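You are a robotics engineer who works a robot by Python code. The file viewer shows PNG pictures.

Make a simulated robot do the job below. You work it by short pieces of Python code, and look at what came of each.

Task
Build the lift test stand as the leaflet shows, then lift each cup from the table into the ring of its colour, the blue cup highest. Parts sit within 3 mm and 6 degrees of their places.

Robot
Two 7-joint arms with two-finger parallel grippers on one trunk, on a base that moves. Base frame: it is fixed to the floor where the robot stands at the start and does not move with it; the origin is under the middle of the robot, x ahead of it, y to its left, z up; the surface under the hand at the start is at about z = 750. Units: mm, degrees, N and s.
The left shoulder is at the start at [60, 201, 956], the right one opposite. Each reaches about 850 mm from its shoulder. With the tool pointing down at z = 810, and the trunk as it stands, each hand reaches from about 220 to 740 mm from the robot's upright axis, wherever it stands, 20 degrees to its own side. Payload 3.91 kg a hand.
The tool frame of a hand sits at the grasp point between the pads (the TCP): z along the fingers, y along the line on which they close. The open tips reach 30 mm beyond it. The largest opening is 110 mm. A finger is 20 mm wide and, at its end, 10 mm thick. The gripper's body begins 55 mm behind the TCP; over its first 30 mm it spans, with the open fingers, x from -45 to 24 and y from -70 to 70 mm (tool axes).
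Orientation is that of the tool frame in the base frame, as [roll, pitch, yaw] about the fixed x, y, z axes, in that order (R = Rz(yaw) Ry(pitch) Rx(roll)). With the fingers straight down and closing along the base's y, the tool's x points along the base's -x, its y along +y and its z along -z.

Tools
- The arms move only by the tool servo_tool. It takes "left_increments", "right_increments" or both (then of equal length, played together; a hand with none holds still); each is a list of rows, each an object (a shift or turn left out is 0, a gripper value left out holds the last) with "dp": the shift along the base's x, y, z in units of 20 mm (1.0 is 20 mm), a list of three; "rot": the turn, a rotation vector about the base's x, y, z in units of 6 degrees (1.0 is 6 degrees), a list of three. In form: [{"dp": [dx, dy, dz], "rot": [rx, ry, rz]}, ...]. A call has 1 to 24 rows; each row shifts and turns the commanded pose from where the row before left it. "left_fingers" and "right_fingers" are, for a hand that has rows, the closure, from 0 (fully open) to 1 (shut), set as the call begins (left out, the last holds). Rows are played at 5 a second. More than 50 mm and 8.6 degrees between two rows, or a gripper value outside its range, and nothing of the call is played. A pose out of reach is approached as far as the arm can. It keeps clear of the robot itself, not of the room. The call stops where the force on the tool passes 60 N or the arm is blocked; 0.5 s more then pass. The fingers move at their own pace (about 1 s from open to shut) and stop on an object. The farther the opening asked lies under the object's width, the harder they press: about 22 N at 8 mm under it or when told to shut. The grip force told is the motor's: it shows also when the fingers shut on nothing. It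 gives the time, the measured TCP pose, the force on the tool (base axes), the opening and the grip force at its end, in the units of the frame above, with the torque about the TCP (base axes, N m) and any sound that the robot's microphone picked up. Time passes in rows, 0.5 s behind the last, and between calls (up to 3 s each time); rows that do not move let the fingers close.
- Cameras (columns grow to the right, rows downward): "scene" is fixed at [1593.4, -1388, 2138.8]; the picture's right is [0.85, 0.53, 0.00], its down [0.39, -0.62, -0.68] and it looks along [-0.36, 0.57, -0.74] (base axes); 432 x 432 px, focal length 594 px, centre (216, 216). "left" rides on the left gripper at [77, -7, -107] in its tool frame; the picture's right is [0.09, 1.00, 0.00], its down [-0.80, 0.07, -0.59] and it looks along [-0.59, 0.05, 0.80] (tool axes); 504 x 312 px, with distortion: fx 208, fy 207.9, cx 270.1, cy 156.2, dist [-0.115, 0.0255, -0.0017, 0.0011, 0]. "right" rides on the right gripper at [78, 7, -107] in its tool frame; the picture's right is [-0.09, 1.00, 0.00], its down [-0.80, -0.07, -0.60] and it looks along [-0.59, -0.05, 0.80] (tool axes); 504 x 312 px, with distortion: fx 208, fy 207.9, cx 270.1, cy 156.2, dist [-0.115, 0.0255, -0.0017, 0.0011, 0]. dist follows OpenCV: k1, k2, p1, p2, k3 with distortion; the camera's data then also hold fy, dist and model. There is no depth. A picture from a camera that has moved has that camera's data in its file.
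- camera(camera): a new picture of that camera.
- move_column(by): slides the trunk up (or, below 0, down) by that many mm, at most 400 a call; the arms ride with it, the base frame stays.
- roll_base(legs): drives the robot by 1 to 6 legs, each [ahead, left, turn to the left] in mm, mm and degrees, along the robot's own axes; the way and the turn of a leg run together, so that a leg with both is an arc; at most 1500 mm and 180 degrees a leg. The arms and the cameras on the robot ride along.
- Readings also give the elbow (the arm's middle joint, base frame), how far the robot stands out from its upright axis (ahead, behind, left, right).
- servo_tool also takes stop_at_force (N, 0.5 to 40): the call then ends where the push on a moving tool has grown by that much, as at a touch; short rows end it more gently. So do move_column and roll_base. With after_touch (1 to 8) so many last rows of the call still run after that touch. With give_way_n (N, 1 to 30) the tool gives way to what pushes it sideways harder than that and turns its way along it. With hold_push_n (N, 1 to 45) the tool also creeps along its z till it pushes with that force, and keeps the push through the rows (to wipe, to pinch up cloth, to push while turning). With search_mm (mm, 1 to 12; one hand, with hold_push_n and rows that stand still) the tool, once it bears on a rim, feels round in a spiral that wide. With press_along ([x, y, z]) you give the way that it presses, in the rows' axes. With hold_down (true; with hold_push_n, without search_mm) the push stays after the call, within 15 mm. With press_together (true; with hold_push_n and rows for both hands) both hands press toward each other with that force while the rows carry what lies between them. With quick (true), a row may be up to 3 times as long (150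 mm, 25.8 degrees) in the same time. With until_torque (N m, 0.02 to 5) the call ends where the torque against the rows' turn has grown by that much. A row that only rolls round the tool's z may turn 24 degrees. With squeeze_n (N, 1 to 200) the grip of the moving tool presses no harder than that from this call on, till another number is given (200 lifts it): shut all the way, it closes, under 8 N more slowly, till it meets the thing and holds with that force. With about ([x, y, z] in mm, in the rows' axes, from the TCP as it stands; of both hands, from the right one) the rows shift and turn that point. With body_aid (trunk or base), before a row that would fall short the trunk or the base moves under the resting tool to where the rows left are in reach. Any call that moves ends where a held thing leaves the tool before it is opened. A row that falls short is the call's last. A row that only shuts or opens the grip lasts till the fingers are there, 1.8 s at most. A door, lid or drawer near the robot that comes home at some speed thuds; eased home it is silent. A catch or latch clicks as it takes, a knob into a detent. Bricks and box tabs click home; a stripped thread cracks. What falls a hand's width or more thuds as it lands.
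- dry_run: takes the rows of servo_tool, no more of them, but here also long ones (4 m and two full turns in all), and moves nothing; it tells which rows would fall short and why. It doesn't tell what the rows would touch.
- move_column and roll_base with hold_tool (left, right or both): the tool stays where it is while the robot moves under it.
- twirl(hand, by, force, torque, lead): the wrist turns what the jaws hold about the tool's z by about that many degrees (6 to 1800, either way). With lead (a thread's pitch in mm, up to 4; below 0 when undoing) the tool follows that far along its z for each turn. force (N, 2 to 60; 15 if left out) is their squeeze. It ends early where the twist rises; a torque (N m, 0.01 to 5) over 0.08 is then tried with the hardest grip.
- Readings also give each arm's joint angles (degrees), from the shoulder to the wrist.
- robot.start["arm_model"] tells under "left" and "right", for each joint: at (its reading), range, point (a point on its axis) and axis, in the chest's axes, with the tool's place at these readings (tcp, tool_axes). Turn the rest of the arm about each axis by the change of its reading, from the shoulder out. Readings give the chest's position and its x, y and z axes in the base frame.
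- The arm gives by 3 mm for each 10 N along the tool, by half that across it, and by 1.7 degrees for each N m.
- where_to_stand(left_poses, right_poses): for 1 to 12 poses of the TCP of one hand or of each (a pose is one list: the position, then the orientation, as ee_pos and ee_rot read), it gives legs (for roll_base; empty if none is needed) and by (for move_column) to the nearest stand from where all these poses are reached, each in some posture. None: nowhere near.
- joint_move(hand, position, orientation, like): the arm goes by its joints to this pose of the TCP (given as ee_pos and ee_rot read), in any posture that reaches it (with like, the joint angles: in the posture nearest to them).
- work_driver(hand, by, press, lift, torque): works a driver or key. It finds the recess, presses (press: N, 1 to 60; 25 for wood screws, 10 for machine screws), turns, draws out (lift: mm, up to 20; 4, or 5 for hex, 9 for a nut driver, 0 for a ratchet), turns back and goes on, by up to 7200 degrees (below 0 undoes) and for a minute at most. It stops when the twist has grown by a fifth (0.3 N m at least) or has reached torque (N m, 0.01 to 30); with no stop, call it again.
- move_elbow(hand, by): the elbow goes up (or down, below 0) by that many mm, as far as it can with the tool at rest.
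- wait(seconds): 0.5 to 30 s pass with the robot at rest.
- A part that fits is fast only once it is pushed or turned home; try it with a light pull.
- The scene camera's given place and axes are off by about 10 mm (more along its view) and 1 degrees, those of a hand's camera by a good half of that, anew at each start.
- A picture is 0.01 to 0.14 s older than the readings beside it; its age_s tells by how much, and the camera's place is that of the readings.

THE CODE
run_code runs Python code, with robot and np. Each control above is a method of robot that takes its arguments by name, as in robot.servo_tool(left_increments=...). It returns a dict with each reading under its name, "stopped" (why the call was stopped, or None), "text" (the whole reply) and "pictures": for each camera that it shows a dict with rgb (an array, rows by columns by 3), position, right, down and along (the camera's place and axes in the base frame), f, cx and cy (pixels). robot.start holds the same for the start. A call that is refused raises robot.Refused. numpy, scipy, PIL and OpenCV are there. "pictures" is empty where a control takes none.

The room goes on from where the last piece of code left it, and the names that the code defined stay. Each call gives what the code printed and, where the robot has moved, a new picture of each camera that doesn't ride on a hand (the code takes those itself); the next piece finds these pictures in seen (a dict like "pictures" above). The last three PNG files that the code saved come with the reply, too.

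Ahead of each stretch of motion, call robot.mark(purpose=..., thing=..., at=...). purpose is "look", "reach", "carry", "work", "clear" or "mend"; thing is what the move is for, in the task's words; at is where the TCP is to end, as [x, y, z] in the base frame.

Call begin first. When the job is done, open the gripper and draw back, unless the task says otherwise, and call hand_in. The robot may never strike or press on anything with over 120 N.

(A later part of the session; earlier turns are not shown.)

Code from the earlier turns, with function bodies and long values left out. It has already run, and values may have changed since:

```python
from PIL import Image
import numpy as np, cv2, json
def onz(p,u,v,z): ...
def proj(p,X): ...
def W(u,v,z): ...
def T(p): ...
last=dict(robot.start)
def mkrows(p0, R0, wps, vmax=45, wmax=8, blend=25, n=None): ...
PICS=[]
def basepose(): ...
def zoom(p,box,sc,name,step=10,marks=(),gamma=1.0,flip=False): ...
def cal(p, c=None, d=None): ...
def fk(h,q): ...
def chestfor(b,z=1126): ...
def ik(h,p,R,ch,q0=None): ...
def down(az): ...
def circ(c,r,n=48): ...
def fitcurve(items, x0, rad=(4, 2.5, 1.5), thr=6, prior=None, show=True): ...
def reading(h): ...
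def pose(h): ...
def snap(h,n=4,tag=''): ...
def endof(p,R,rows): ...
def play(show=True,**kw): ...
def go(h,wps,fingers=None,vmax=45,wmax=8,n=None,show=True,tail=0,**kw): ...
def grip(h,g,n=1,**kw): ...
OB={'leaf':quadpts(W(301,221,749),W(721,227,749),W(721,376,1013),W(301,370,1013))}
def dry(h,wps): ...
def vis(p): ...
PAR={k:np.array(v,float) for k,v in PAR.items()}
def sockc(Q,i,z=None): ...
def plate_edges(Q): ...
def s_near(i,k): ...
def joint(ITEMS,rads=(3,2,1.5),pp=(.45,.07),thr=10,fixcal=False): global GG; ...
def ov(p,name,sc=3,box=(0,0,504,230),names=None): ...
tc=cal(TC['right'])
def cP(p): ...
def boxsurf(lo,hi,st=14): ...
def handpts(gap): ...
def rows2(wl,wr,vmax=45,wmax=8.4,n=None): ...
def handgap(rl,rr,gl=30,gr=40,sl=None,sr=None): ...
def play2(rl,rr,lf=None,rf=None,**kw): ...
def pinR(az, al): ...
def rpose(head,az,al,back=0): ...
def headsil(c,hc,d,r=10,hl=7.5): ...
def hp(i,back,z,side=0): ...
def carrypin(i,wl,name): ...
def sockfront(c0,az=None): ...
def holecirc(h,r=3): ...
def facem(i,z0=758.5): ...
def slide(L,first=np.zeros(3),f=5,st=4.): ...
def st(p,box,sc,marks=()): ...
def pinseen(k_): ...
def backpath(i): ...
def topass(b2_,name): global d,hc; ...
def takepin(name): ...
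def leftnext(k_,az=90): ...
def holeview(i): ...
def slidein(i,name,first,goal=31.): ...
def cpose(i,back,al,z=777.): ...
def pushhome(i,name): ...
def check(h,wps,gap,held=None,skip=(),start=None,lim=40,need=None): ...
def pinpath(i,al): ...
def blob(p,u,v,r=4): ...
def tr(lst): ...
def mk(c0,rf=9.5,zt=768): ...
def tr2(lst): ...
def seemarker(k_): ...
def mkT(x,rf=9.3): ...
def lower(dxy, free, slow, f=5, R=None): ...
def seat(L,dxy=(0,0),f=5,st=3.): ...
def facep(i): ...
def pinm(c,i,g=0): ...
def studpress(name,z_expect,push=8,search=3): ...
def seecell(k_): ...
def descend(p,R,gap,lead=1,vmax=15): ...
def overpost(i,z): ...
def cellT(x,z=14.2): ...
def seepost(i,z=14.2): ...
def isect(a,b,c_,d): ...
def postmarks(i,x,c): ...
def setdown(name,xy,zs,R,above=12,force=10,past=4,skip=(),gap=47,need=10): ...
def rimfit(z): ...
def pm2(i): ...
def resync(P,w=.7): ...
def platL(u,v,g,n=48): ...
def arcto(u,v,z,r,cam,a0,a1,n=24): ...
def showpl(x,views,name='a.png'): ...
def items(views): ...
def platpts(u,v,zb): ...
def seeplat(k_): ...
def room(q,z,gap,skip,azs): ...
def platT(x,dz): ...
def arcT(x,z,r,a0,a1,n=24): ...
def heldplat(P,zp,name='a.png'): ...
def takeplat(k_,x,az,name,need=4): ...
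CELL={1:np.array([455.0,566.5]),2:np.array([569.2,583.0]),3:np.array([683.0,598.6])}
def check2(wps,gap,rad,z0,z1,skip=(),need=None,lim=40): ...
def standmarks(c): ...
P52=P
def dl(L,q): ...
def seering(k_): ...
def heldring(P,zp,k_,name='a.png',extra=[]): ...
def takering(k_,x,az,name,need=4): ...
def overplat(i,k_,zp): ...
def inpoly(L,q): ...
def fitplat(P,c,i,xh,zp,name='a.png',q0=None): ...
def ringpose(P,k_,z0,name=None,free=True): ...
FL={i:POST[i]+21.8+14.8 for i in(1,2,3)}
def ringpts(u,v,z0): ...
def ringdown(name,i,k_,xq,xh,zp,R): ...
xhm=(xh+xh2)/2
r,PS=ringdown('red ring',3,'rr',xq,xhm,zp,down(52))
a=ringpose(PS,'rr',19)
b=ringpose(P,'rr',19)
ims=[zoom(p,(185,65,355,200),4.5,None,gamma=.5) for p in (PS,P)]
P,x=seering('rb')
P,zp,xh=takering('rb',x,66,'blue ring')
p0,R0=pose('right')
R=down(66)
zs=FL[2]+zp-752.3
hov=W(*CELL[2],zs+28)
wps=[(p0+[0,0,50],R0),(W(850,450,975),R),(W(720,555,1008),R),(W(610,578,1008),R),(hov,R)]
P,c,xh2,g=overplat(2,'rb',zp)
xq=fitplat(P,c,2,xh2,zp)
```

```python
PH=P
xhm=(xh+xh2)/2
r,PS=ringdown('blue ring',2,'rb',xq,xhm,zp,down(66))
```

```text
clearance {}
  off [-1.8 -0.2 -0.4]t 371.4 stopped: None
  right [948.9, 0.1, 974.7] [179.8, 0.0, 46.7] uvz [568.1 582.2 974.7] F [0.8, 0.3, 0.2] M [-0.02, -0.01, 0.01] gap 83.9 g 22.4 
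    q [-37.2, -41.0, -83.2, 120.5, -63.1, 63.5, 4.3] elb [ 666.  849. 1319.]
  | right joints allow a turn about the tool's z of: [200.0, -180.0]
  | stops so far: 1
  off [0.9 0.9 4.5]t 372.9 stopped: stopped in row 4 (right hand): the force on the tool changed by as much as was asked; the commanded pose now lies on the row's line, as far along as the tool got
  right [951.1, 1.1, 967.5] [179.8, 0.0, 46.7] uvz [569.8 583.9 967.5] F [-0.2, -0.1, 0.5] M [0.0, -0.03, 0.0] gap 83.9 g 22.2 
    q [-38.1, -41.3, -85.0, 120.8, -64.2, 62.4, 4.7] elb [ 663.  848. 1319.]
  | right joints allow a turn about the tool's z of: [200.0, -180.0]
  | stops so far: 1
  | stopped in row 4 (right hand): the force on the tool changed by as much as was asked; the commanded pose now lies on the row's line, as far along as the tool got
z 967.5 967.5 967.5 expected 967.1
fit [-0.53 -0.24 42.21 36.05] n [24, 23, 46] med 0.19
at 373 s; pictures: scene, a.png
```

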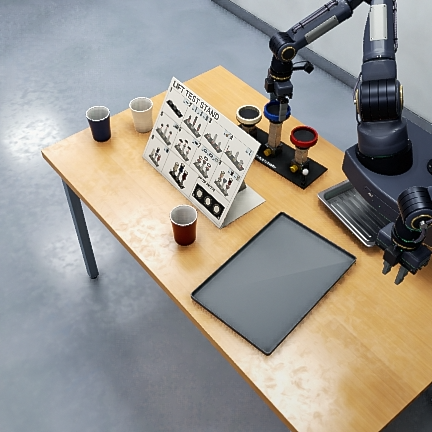

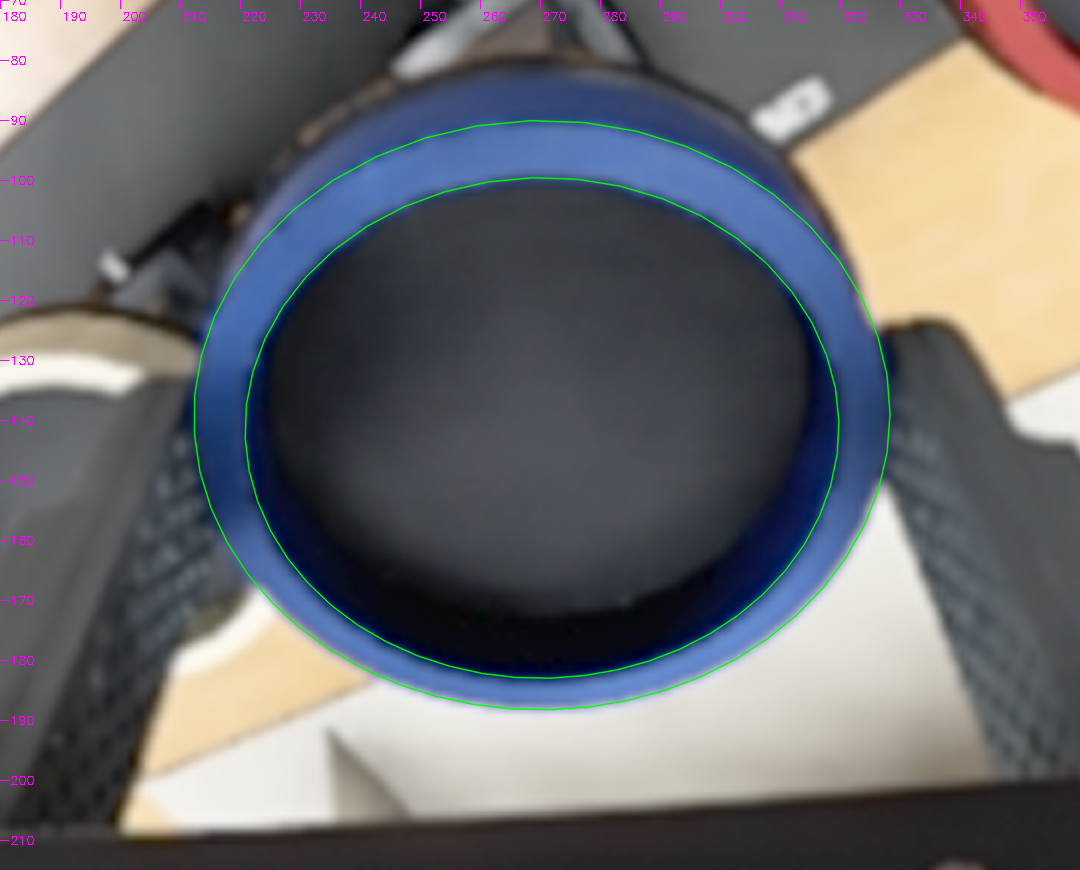

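```python
p0,R0=pose('right')
robot.mark(purpose='clear',thing='blue ring',at=(p0+[0,0,50]).tolist())
grip('right',96)
P=snap('right',16);c=resync(P,.4)
a=ringpose(PS,'rb',19);b=ringpose(P,'rb',19)
OB['ring2']=ringpts(*CELL[2],FL[2])
CUP={'red':(684,121),'white':(171,309),'blue':(119,169)}
for p in PICS:
    if p['hand']=='scene': continue
    try: cc=cal(p)
    except Exception as e: continue
    s=''
    for k_,q in CUP.items():
        X=W(*q,830);a=proj(cc,X[None])[0];d=X-cc['position']
        if d@cc['along']>0.4*np.linalg.norm(d) and 10<a[0]<494 and 5<a[1]<300 and vis(p)(a[None])[0]: s+=f' {k_} {a.round()} d{np.linalg.norm(d):.0f}'
    if s: print(p['id'],p['hand'],T(np.array(cc['position'])).round(),s)
```

```text
off [ 0.6  0.5 -0.1]t 373.6 stopped: None
  right [951.2, 1.2, 967.4] [179.8, -0.1, 46.7] uvz [569.9 584.  967.4] F [0.3, -0.5, 0.0] M [-0.01, 0.01, -0.04] gap 96.1 g 0.1 
    q [-38.2, -41.3, -85.1, 120.7, -64.2, 62.5, 4.7] elb [ 663.  848. 1319.]
  | right joints allow a turn about the tool's z of: [200.0, -180.0]
  | stops so far: 1
centre [-0.75 -0.21 19.77] tilt deg [-0.36  0.26]
centre [-0.81 -0.13 19.64] tilt deg [-0.37  0.37]
0 left [ -49.  522. 1168.]  white [111.  94.] d456 blue [18. 29.] d517
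1 right [  34.  180. 1115.]  white [325. 135.] d342 blue [245.  80.] d298
10 left [1253.  504. 1337.]  red [ 85. 146.] d853
11 right [ 870.  555. 1246.]  white [ 31. 157.] d850 blue [ 50. 193.] d941
29 left [1090.  491.  929.]  white [287. 101.] d943
32 left [1090.  491.  929.]  white [287. 101.] d943
33 left [1090.  491.  929.]  white [287. 101.] d943
35 left [1090.  492.  930.]  white [287. 101.] d943
45 left [1091.  492.  928.]  white [287. 101.] d943
48 left [1091.  491.  928.]  white [288. 101.] d943
60 left [1092.  490.  929.]  white [287. 102.] d944
89 right [ 631.  641. 1039.]  red [486. 223.] d562
114 right [1049.  162.  955.]  red [ 30. 234.] d388
at 374 s; pictures: scene
```

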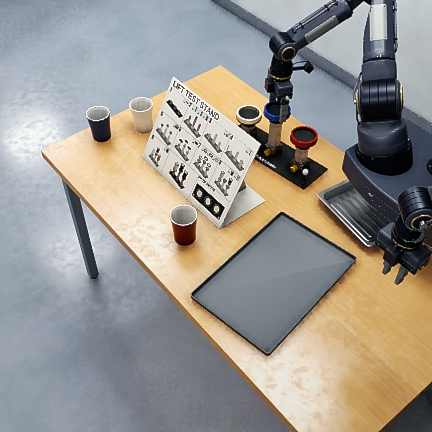

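```python
def cupL(u,v,g): return [circ(W(u,v,g[0]),g[1],48),circ(W(u,v,750.5),g[2],48)]
g0=[847,39,30]
ims=[]
S=snap('scene',16)
for p,k_,w in((PICS[1],'white',50),(PICS[1],'blue',50),(PICS[0],'white',50),(P52,'red',100),(PICS[114],'red',100),(S,'red',25),(S,'white',25),(S,'blue',25)):
    cc=cal(p);a=[int(t) for t in proj(cc,W(*CUP[k_],805)[None])[0]]
    ims.append(zoom(p,(a[0]-w,a[1]-w,a[0]+w,a[1]+w),200/w,None,gamma=.6,step=20,marks=[proj(cc,L) for L in cupL(*CUP[k_],g0)]))
Image.fromarray(np.vstack([np.hstack(ims[:4]),np.hstack(ims[4:])])).save('a.png')
zoom(PICS[1],(190,20,380,200),6,'b.png',gamma=.7)
```

```text
at 374 s; pictures: a.png, b.png
```

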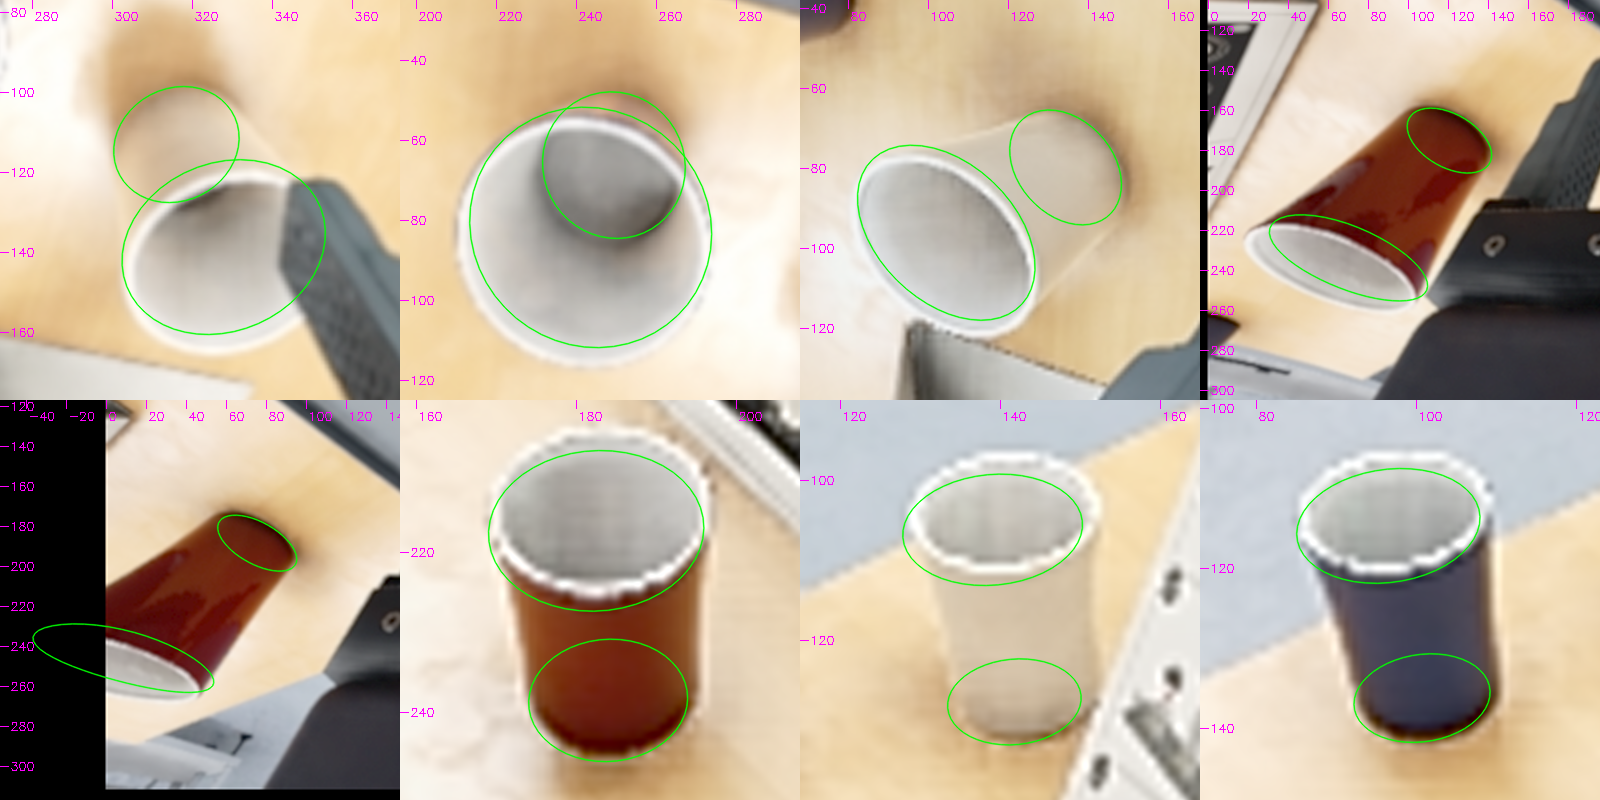

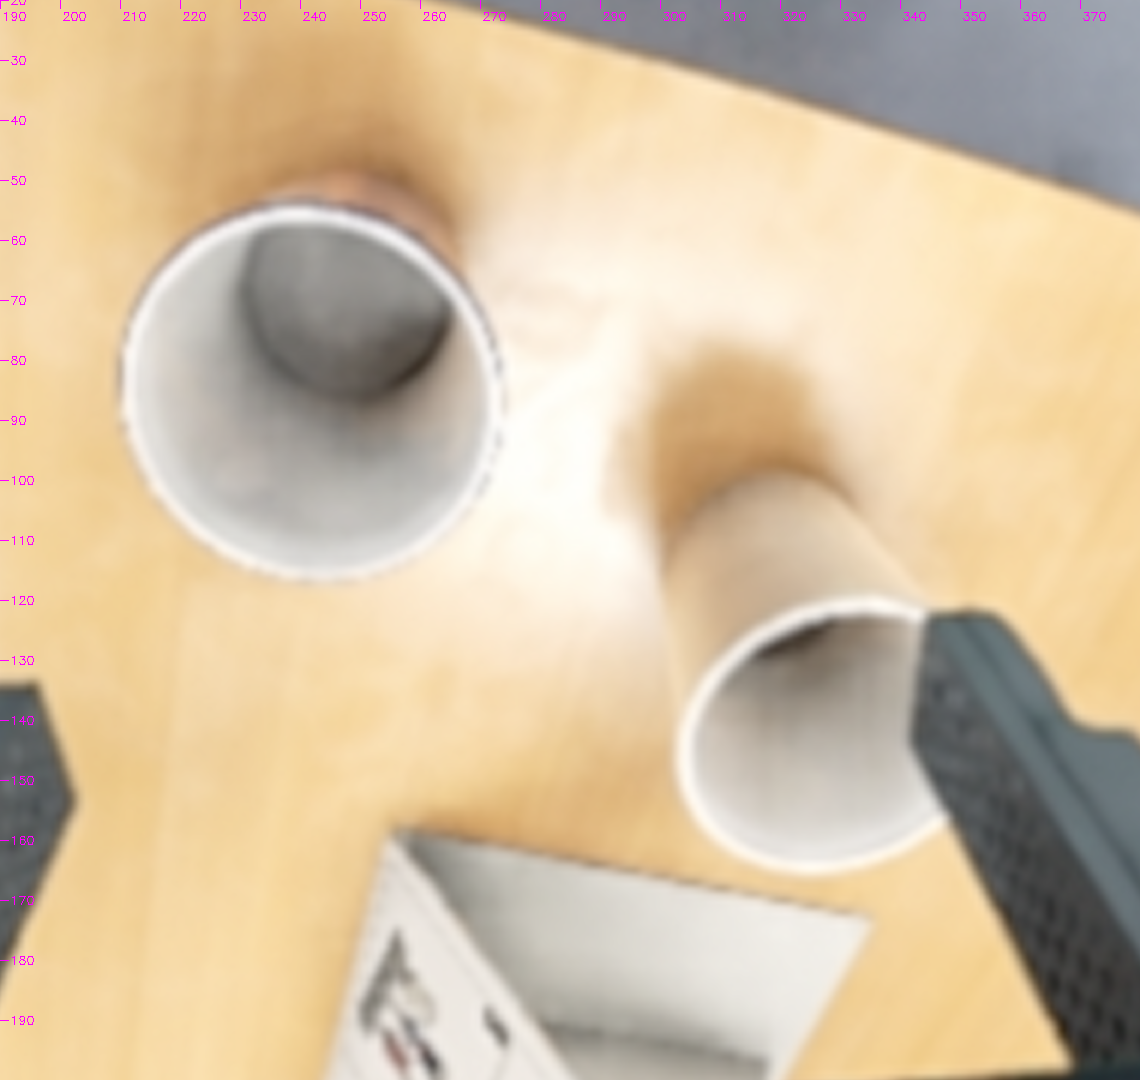

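```python
names=['red','white','blue']
G=(.33,.33,.33)
def cupitems(vs):
    it=[]
    for p,j,outer in vs:
        cc=cal(p);m=vis(p) if p['hand']!='scene' else None
        it.append((p,cc,(lambda x,j=j,cc=cc:[arcto(x[2*j],x[2*j+1],x[6],x[8],cc,0,350,40)]),-1,G,m))
        if outer: it.append((p,cc,(lambda x,j=j,cc=cc,o=outer:[arcto(x[2*j],x[2*j+1],x[6],x[7],cc,o[0],o[1],30)]),1,(0,0,1),m))
    return it
vs=[(PICS[1],1,(0,350)),(PICS[1],2,(0,350)),(PICS[0],1,(0,350)),(P52,0,(-70,70)),(PICS[114],0,(-70,70))]
xcup=fitcurve(cupitems(vs),[684,121,171,309,119,169,858,39.5,36.5],rad=(2.5,2,1.2),thr=5)
g1=[xcup[6],xcup[7],30.5]
ims=[]
for p,j,w in((PICS[1],1,50),(PICS[1],2,50),(PICS[0],1,50),(P52,0,100),(PICS[114],0,100),(S,0,25),(S,1,25),(S,2,25)):
    cc=cal(p);q=xcup[2*j:2*j+2];a=[int(t) for t in proj(cc,W(*q,805)[None])[0]]
    ims.append(zoom(p,(a[0]-w,a[1]-w,a[0]+w,a[1]+w),200/w,None,gamma=.6,step=20,marks=[proj(cc,L) for L in cupL(*q,g1)]))
Image.fromarray(np.vstack([np.hstack(ims[:4]),np.hstack(ims[4:])])).save('a.png')
```

```text
fit [666.47 121.23 173.75 311.77 122.73 168.08 853.    40.59  37.22] n [26, 20, 40, 30, 40, 30, 1, 0, 0, 2] med 0.19
at 374 s; pictures: a.png
```

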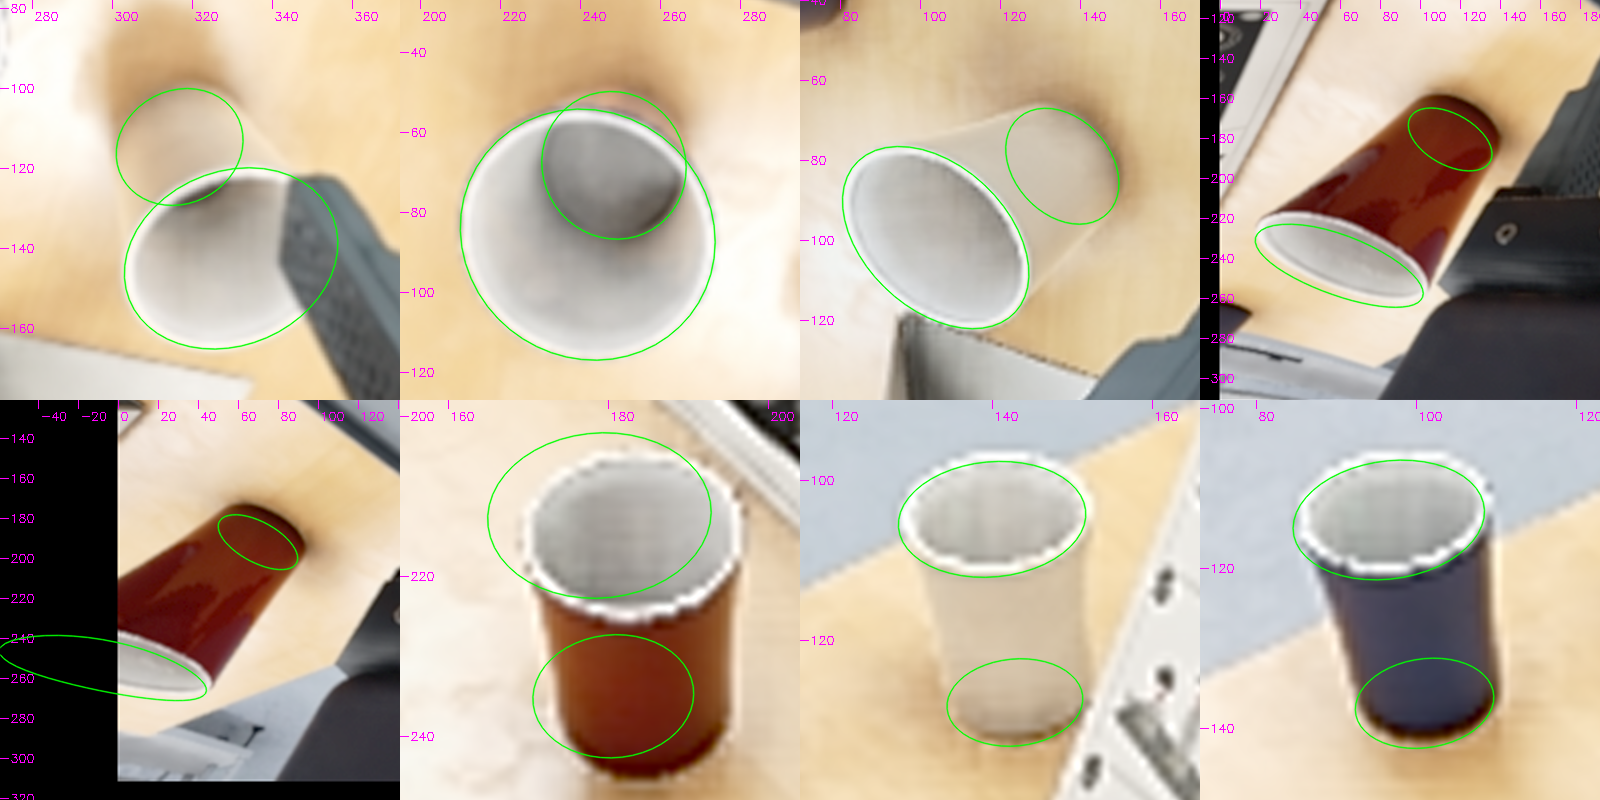

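```python
def cupitems(vs):
    it=[]
    for p,j,outer in vs:
        cc=cal(p);m=vis(p) if j else None
        if j: it.append((p,cc,(lambda x,j=j,cc=cc:[arcto(x[2*j],x[2*j+1],x[6],x[8],cc,0,350,40)]),-1,G,m))
        it.append((p,cc,(lambda x,j=j,cc=cc,o=outer:[arcto(x[2*j],x[2*j+1],x[6],x[7],cc,o[0],o[1],30)]),1,(0,0,1),m))
        if not j: it.append((p,cc,(lambda x,j=j,cc=cc:[arcto(x[0],x[1],751,x[9],cc,-75,75,30)]),-1,G,None))
    return it
xcup=fitcurve(cupitems(vs),[683,122,173.5,311.5,122.5,168,855,40.3,37,31],rad=(3,2,1.2),thr=5)
g1=[xcup[6],xcup[7],xcup[9]]
ims=[]
for p,j,w in((PICS[1],1,50),(PICS[1],2,50),(PICS[0],1,50),(P52,0,100),(PICS[114],0,100),(S,0,25),(S,1,25),(S,2,25)):
    cc=cal(p);q=xcup[2*j:2*j+2];a=[int(t) for t in proj(cc,W(*q,805)[None])[0]]
    ims.append(zoom(p,(a[0]-w,a[1]-w,a[0]+w,a[1]+w),200/w,None,gamma=.6,step=20,marks=[proj(cc,L) for L in cupL(*q,g1)]))
Image.fromarray(np.vstack([np.hstack(ims[:4]),np.hstack(ims[4:])])).save('a.png')
print(robot.start['arm_model']['right'])
```

```text
fit [681.68 123.79 173.34 311.97 122.49 168.09 853.69  40.25  37.17  32.65] n [26, 19, 40, 30, 40, 30, 30, 30, 19, 30] med 0.26
{'at': [-9.25, 7.55, 5.28, 99.37, -20.46, 79.04, 19.48], 'range': [[-129.0, 129.0], [-84.0, 118.0], [-147.0, 147.0], [2.0, 152.0], [-164.0, 164.0], [-115.0, 115.0], [-172.0, 172.0]], 'point': [[58.9, -146.1, -150.9], [58.6, -201.3, 0.3], [71.7, -233.7, 95.5], [102.0, -309.4, 317.6], [194.5, -276.7, 298.8], [390.9, -207.2, 258.8], [391.0, -207.2, 188.8]], 'axis': [[0.0013, 0.3428, -0.9394], [-0.1612, 0.9272, 0.3381], [0.1284, -0.32, 0.9387], [-0.2506, 0.9054, 0.3429], [0.9259, 0.3276, -0.1884], [-0.3336, 0.9427, -0.0005], [0.0019, 0.0002, -1.0]], 'slides': [False, False, False, False, False, False, False], 'tcp': [391.3, -207.2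, 53.8], 'tool_axes': [[-1.0, -0.0001, -0.0019], [-0.0001, 1.0, 0.0002], [0.0019, 0.0002, -1.0]]}
at 374 s; pictures: a.png
```

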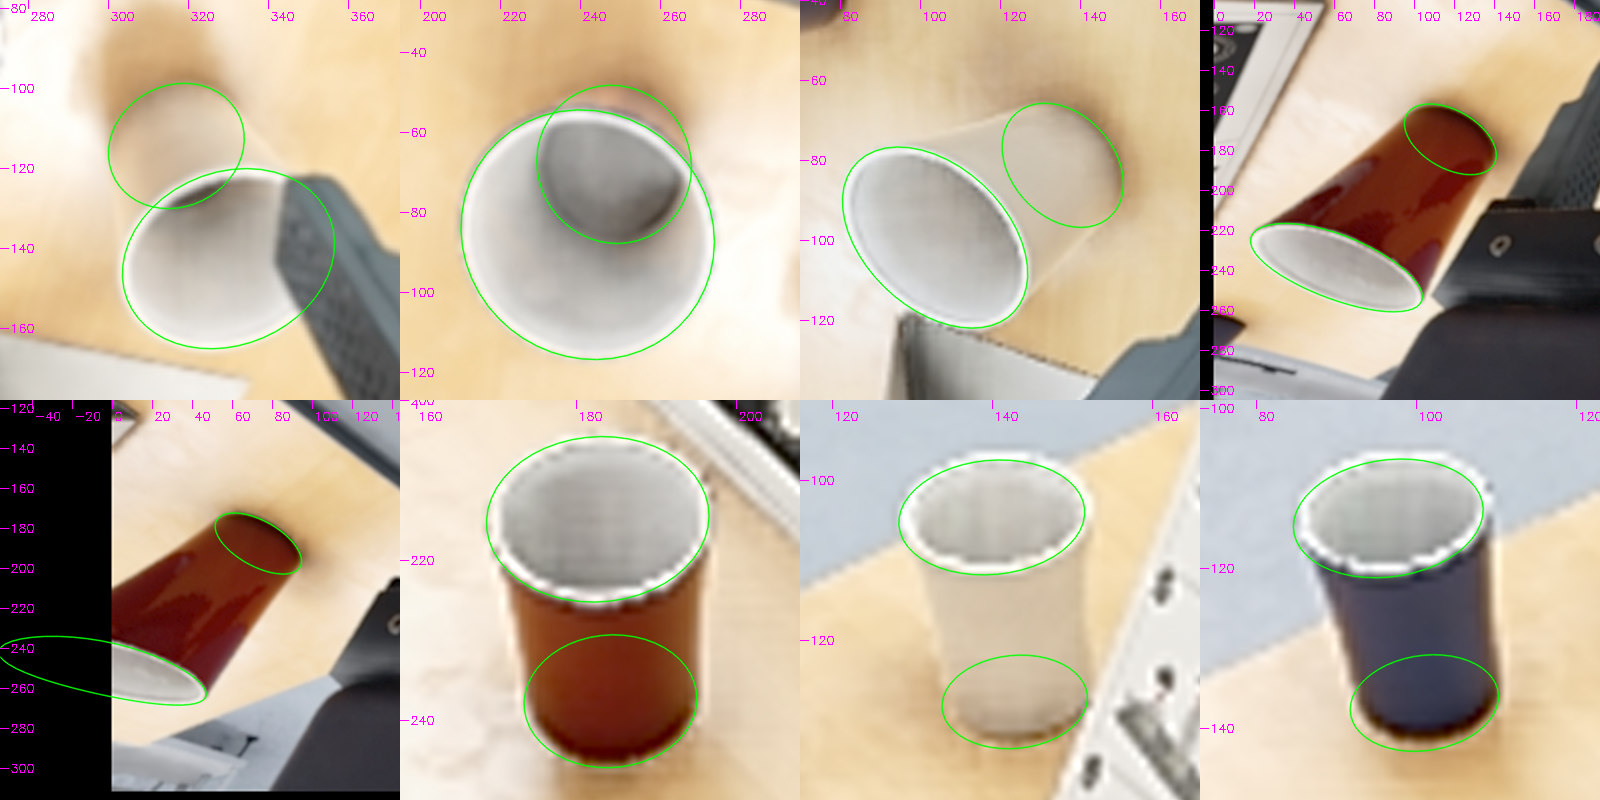

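```python
CUP={n:xcup[2*j:2*j+2].copy() for j,n in enumerate(names)}
def cuppts(u,v,zb): return np.concatenate([circ(W(u,v,zb+h),31.8+8.6*h/103,48) for h in np.linspace(0,103,12)])
for n,q in CUP.items(): OB[n]=cuppts(*q,750.7)
print('leaf',np.array([T(p) for p in OB['leaf']]).min(0).round(),np.array([T(p) for p in OB['leaf']]).max(0).round())
print('wall',[T(onz(cal(S),*q,0)).round() for q in((431,123),(300,50),(213,0))])
def segd(X,a,b):
    t=np.clip((X-a)@(b-a)/((b-a)@(b-a)),0,1);return np.linalg.norm(X-a-t[:,None]*(b-a),axis=1).min()
def linkcheck(h,wps,b=None,q0=None,start=None,lim=120):
    ch=chestfor(basepose() if b is None else b);p,R=start or pose(h);q=np.array(last[h+'_joint angles'] if q0 is None else q0);best={};worst=0;qs=[]
    for r_ in mkrows(p,R,wps,45,8):
        p,R=endof(p,R,[r_]);q,e=ik(h,p,R,ch,q);worst=max(worst,e);qs.append(q);pts=fk(h,q)[2]@ch[1].T+ch[0]
        for k_,X in OB.items():
            d=min(segd(X,pts[3],pts[5]),segd(X,pts[1],pts[3]))-65
            if d<best.get(k_,(1e9,))[0]: best[k_]=(round(d),T(p).round().tolist())
    print('links',{k_:v for k_,v in best.items() if v[0]<lim},'ik err',round(worst,2),'elbow min',round(min(a[3] for a in qs)),'max',round(max(a[3] for a in qs)));return q
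p0,R0=pose('right');R=down(66)
hov=W(*CUP['red'],910)
wps=[(p0+[0,0,50],R0),(W(720,545,1015),R),(W(835,400,1000),R),(W(815,220,950),R),(hov,R)]
check('right',wps,96,skip=('cell2','post2','plat2','ring2'),lim=70);dry('right',wps+[(hov-[0,0,62],R)]);linkcheck('right',wps+[(hov-[0,0,62],R)])
wps2=[(p0+[0,0,50],R0),(W(600,500,1085),R),(W(650,300,1085),R),(hov,R)]
check('right',wps2,96,skip=('cell2','post2','plat2','ring2'),lim=70);dry('right',wps2);linkcheck('right',wps2)
print(len(mkrows(p0,R0,wps)),len(mkrows(p0,R0,wps2)))
```

```text
leaf [301. 221. 751.] [ 721.  376. 1015.]
wall [array([ 347., 2039.,    0.]), array([-640., 1976.,    0.]), array([-1493.,  1935.,     0.])]
clearance {('red', 'fing'): (27, [682.0, 124.0, 910.0]), ('ring3', 'fing'): (37, [569.0, 583.0, 967.0]), ('leaf', 'fing'): (43, [827.0, 328.0, 980.0]), ('leaf', 'body'): (45, [830.0, 357.0, 988.0]), ('plat3', 'fing'): (51, [569.0, 583.0, 967.0])}
dry: every row is in reach
links {'leaf': (113, [682.0, 124.0, 848.0])} ik err 0.0 elbow min 51 max 140
clearance {('red', 'fing'): (27, [682.0, 124.0, 910.0]), ('ring3', 'fing'): (37, [569.0, 583.0, 967.0]), ('leaf', 'fing'): (40, [624.0, 404.0, 1085.0]), ('plat3', 'fing'): (51, [569.0, 583.0, 967.0])}
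dry: every row is in reach
links {} ik err 0.0 elbow min 53 max 119
19 16
at 374 s; pictures: scene
```

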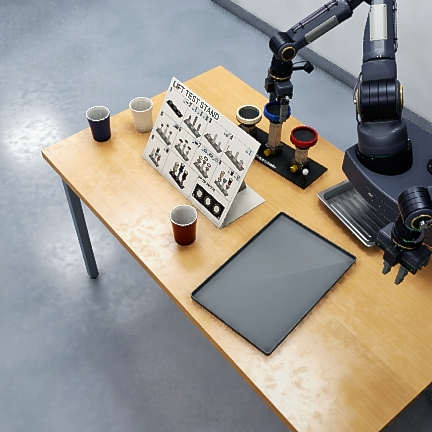

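```python
wps2=[(p0+[0,0,55],R0),(W(600,500,1092),R),(W(655,300,1092),R),(W(680,135,960),R),(hov,R)]
check('right',wps2,96,skip=('cell2','post2','plat2','ring2'),need=25);assert dry('right',wps2)
robot.mark(purpose='reach',thing='red cup',at=W(*CUP['red'],848).tolist())
r=go('right',wps2)
ZR=853.7
def seecup(n):
    P=snap('right',12);c=resync(P,.5);m=vis(P)
    it=[(P,c,(lambda x:[arcto(x[0],x[1],x[2],37.2,c,0,350,48)]),-1,G,m),(P,c,(lambda x:[arcto(x[0],x[1],x[2],40.25,c,0,350,48)]),1,(0,0,1),m)]
    x=fitcurve(it,[*CUP[n],ZR],rad=(3,2,1.2),thr=5,prior=[9,9,.3])
    zoom(P,(195,55,345,185),7,'a.png',gamma=.8,marks=[proj(c,circ(W(x[0],x[1],z),r_,48)) for z,r_ in((x[2],40.25),(x[2],37.2),(750.7,31.5))])
    zoom(P,(0,0,504,312),2.5,'b.png',gamma=.8,step=50)
    print('model',CUP[n].round(1),'tcp',T(pose('right')[0]).round(1));return P,x
P,x=seecup('red')
```

```text
clearance {('red', 'fing'): (27, [682.0, 124.0, 910.0]), ('ring3', 'fing'): (37, [569.0, 583.0, 967.0])}
dry: every row is in reach
  off [ 1.6  0.1 -0.4]t 378.1 stopped: None
  right [905.8, -470.0, 909.6] [-179.8, 0.2, 46.6] uvz [683.2 124.4 909.6] F [-0.3, 0.1, 0.2] M [0.0, 0.0, -0.06] gap 96.1 g 0.0 
    q [2.8, 62.4, -37.2, 55.8, 15.6, 60.5, -3.0] elb [ 810.  371. 1268.]
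  | right joints allow a turn about the tool's z of: [190.0, -190.0]
  | stops so far: 1
fit [682.18 123.   854.21] n [48, 41] med 0.31
model [681.7 123.8] tcp [682.8 124.4 909.3]
at 378 s; pictures: scene, a.png, b.png
```

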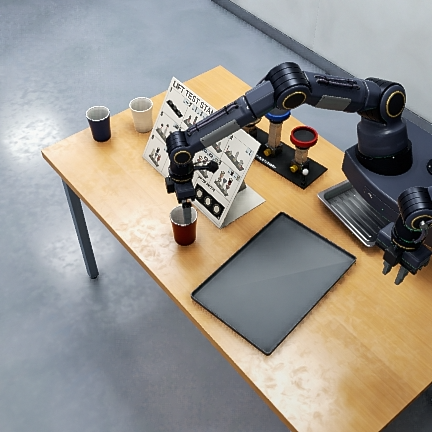

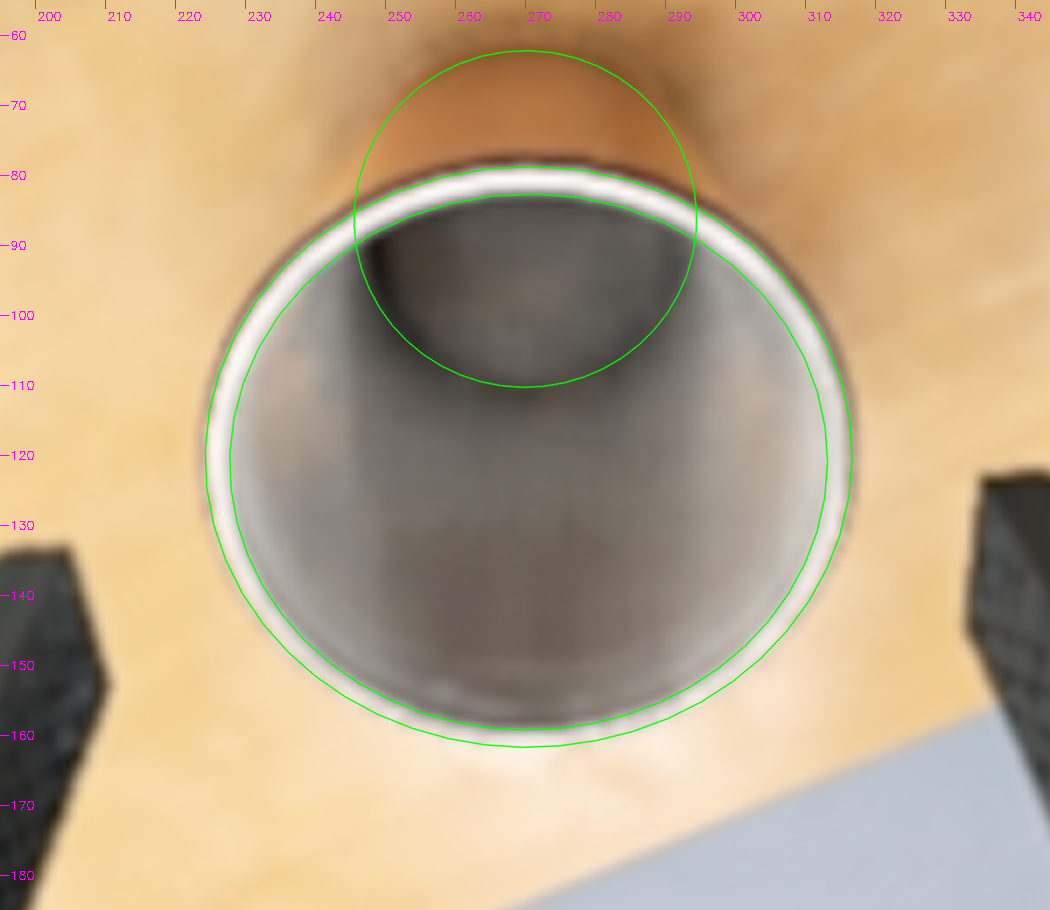

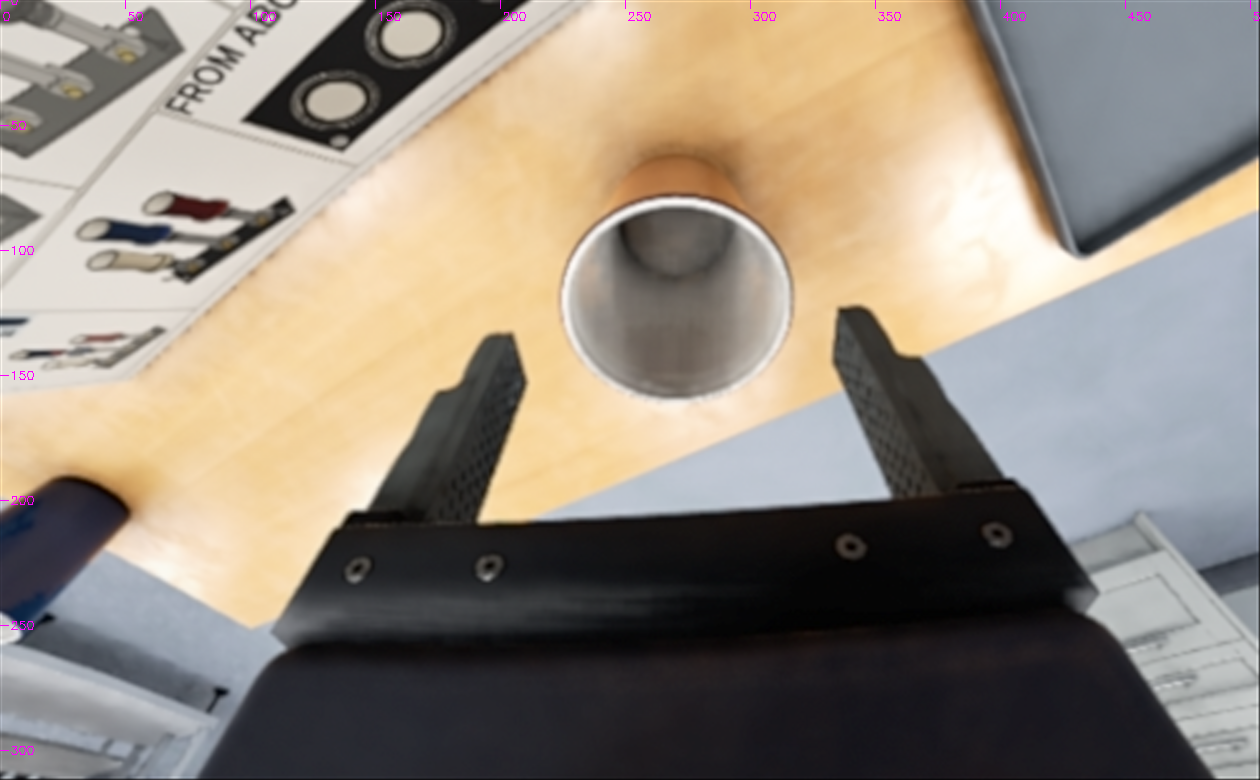

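```python
def heldcup(P,zp,name='a.png'):
    z=zp-ZR
    it=[(P,tc,(lambda x:[arcT(x,z,x[2],-100,100,40)]),-1,G,None),(P,tc,(lambda x:[arcT(x,z,x[2]+3.05,-70,70,30)]),1,(0,0,1),None)]
    xh=fitcurve(it,[0,0,37.2],rad=(3,2,1.2),thr=5,prior=[5,5,.15])
    zoom(P,(170,40,370,220),5.5,name,gamma=.8,marks=[proj(tc,circ([xh[0],xh[1],zz],r_,48)) for zz,r_ in((z,xh[2]),(z,xh[2]+3.05),(z+103,31.5))]);return xh
def takecup(n,x,az):
    R=down(az);tgt=W(x[0],x[1],849)
    check('right',[(tgt,R)],96,skip=(n,),need=25,lim=70);assert dry('right',[(tgt,R)])
    robot.mark(purpose='reach',thing=n+' cup',at=tgt.tolist())
    r=go('right',[(tgt,R)],vmax=18)
    assert not r['stopped'] and np.linalg.norm(reading('right')[0]-tgt)<3.5
    r=grip('right',0)
    P=snap('right',12);resync(P,.4);zp=pose('right')[0][2];print(T(pose('right')[0]))
    OB.pop(n,None)
    return P,zp,heldcup(P,zp)
PC,zp,xh=takecup('red',x,66)
p0,R0=pose('right');R=down(66)
DT={i:FL[i]+3.5 for i in(1,2,3)}
zs=DT[3]+zp-750.5
hov=W(*CELL[3],zs+35)
wps=[(p0+[0,0,50],R0),(W(815,215,955),R),(W(840,400,1020),R),(W(760,530,1045),R),(W(700,585,1045),R),(hov,R)]
check2(wps,82,41.5,-6,99,skip=('plat3','ring3','cell3'),lim=70);dry('right',wps+[(W(*CELL[3],zs-4),R)]);linkcheck('right',wps)
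```

```text
clearance {}
dry: every row is in reach
  off [-1.2 -0.3  1.7]t 379.5 stopped: None
  right [903.2, -471.3, 850.7] [-179.8, 0.2, 46.6] uvz [681.1 122.3 850.7] F [0.5, 0.6, -0.4] M [0.03, 0.0, -0.02] gap 96.1 g 0.1 
    q [6.2, 68.9, -35.3, 52.9, 16.4, 56.0, -3.1] elb [ 802.  358. 1228.]
  | right joints allow a turn about the tool's z of: [190.0, -190.0]
  | stops so far: 1
  off [-0.5 -0.4  1.6]t 381.1 stopped: None
  right [903.6, -471.5, 851.0] [-179.8, 0.2, 46.6] uvz [681.6 122.3 851. ] F [0.5, 0.2, 2.1] M [0.0, 0.05, 0.0] gap 80.9 g 22.2 
    q [6.3, 68.9, -35.3, 52.8, 16.4, 56.1, -3.1] elb [ 802.  358. 1228.]
  | right joints allow a turn about the tool's z of: [190.0, -190.0]
  | stops so far: 1
[682.30699707 121.53013308 848.8909668 ]
fit [ 0.51 -0.23 38.11] n [38, 28] med 0.55
clearance {('leaf', 'fing'): (54, [831.0, 330.0, 995.0]), ('ring2', 'fing'): (57, [683.0, 599.0, 1028.0]), ('leaf', 'body'): (59, [832.0, 344.0, 1000.0])}
held {'leaf': (56, [755.0, 173.0, 930.0]), 'post2': (68, [683.0, 599.0, 1028.0]), 'post3': (65, [683.0, 599.0, 1028.0]), 'cell2': (51, [683.0, 599.0, 1028.0]), 'plat2': (30, [683.0, 599.0, 1028.0]), 'ring2': (31, [683.0, 599.0, 1028.0])}
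dry: every row is in reach
links {} ik err 0.0 elbow min 52 max 140
at 381 s; pictures: scene, a.png
```

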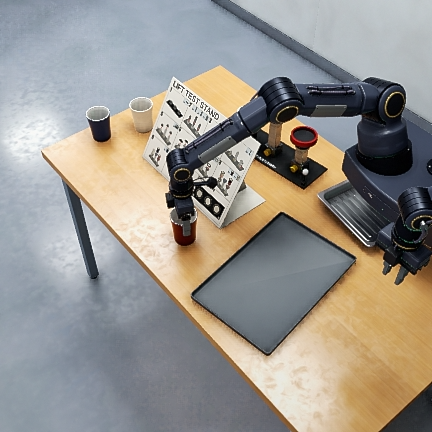

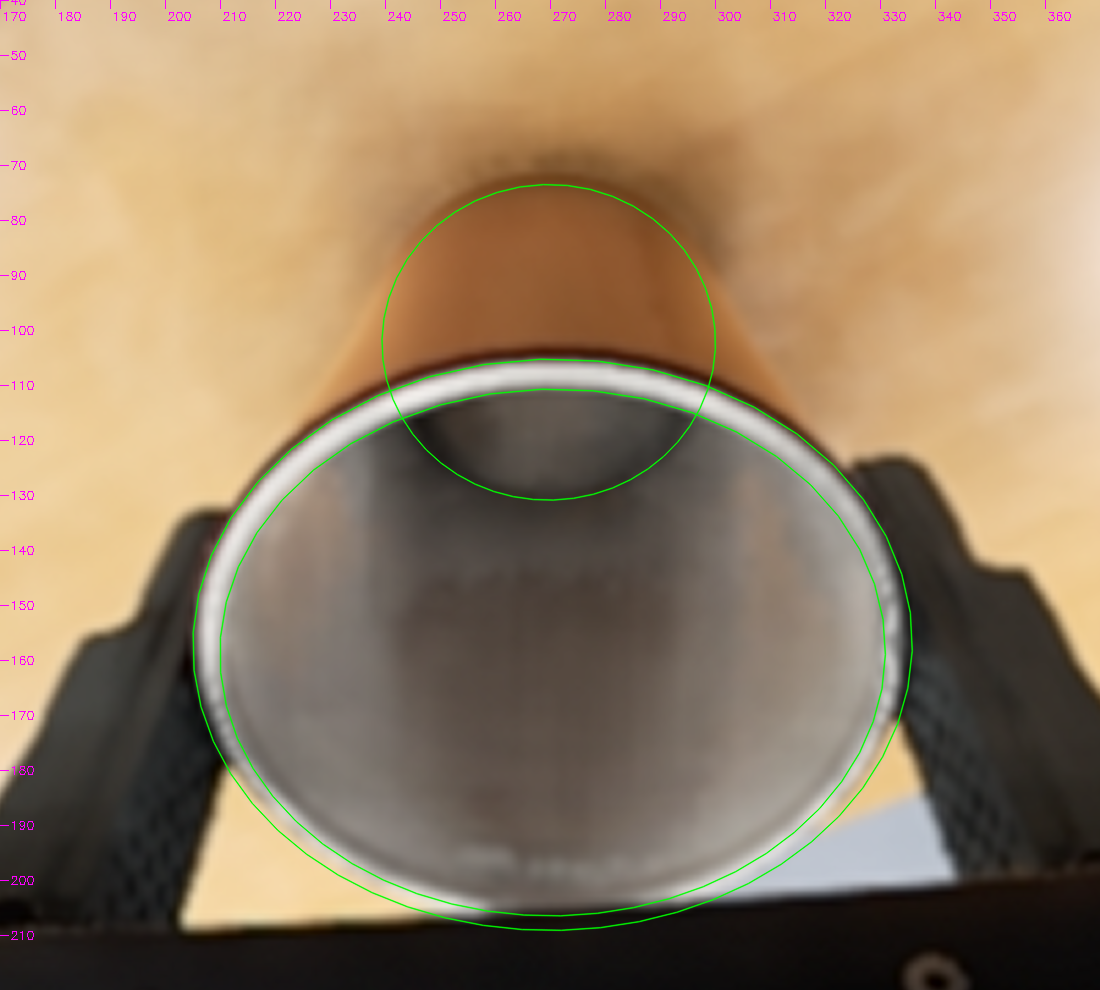

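```python
robot.mark(purpose='carry',thing='red cup',at=W(*CELL[3],zs).tolist())
r=go('right',wps,vmax=38)
def overring(i,zp,k_):
    P=snap('right',16);c=resync(P,.6);print(T(pose('right')[0]),T(P['raw'][0]))
    xh=heldcup(P,zp,'b.png')
    zoom(P,(205,40,335,140),8.5,'a.png',gamma=.6,marks=[proj(c,arcto(*CELL[i],FL[i]+16,r_,c,-100,100)) for r_ in(42.4,36.2)]+[proj(tc,arcT([xh[0],xh[1]],zp-750.5,32,-90,90))])
    zoom(P,(205,40,335,140),8.5,'c.png',gamma=.6)
    return P,c,xh
P,c,xh2=overring(3,zp,'rr')
```

```text
off [ 1.2  0.7 -0.1]t 385.6 stopped: None
  right [1064.0, -21.9, 1027.9] [-180.0, -0.2, 46.9] uvz [ 683.9  599.6 1027.9] F [-0.1, -0.3, -3.5] M [0.0, 0.05, 0.0] gap 80.9 g 22.1 
    q [-31.9, -57.2, -50.2, 138.3, -60.3, 88.1, 25.4] elb [ 675.  912. 1244.]
  | right joints allow a turn about the tool's z of: [250.0, -210.0]
  | stops so far: 1
[ 683.07274011  598.96006428 1026.97817834] [ 682.93585742  598.92137025 1026.60023535]
fit [ 1.51 -0.41 37.25] n [30, 30] med 0.42
at 386 s; pictures: scene, b.png, a.png, c.png
```

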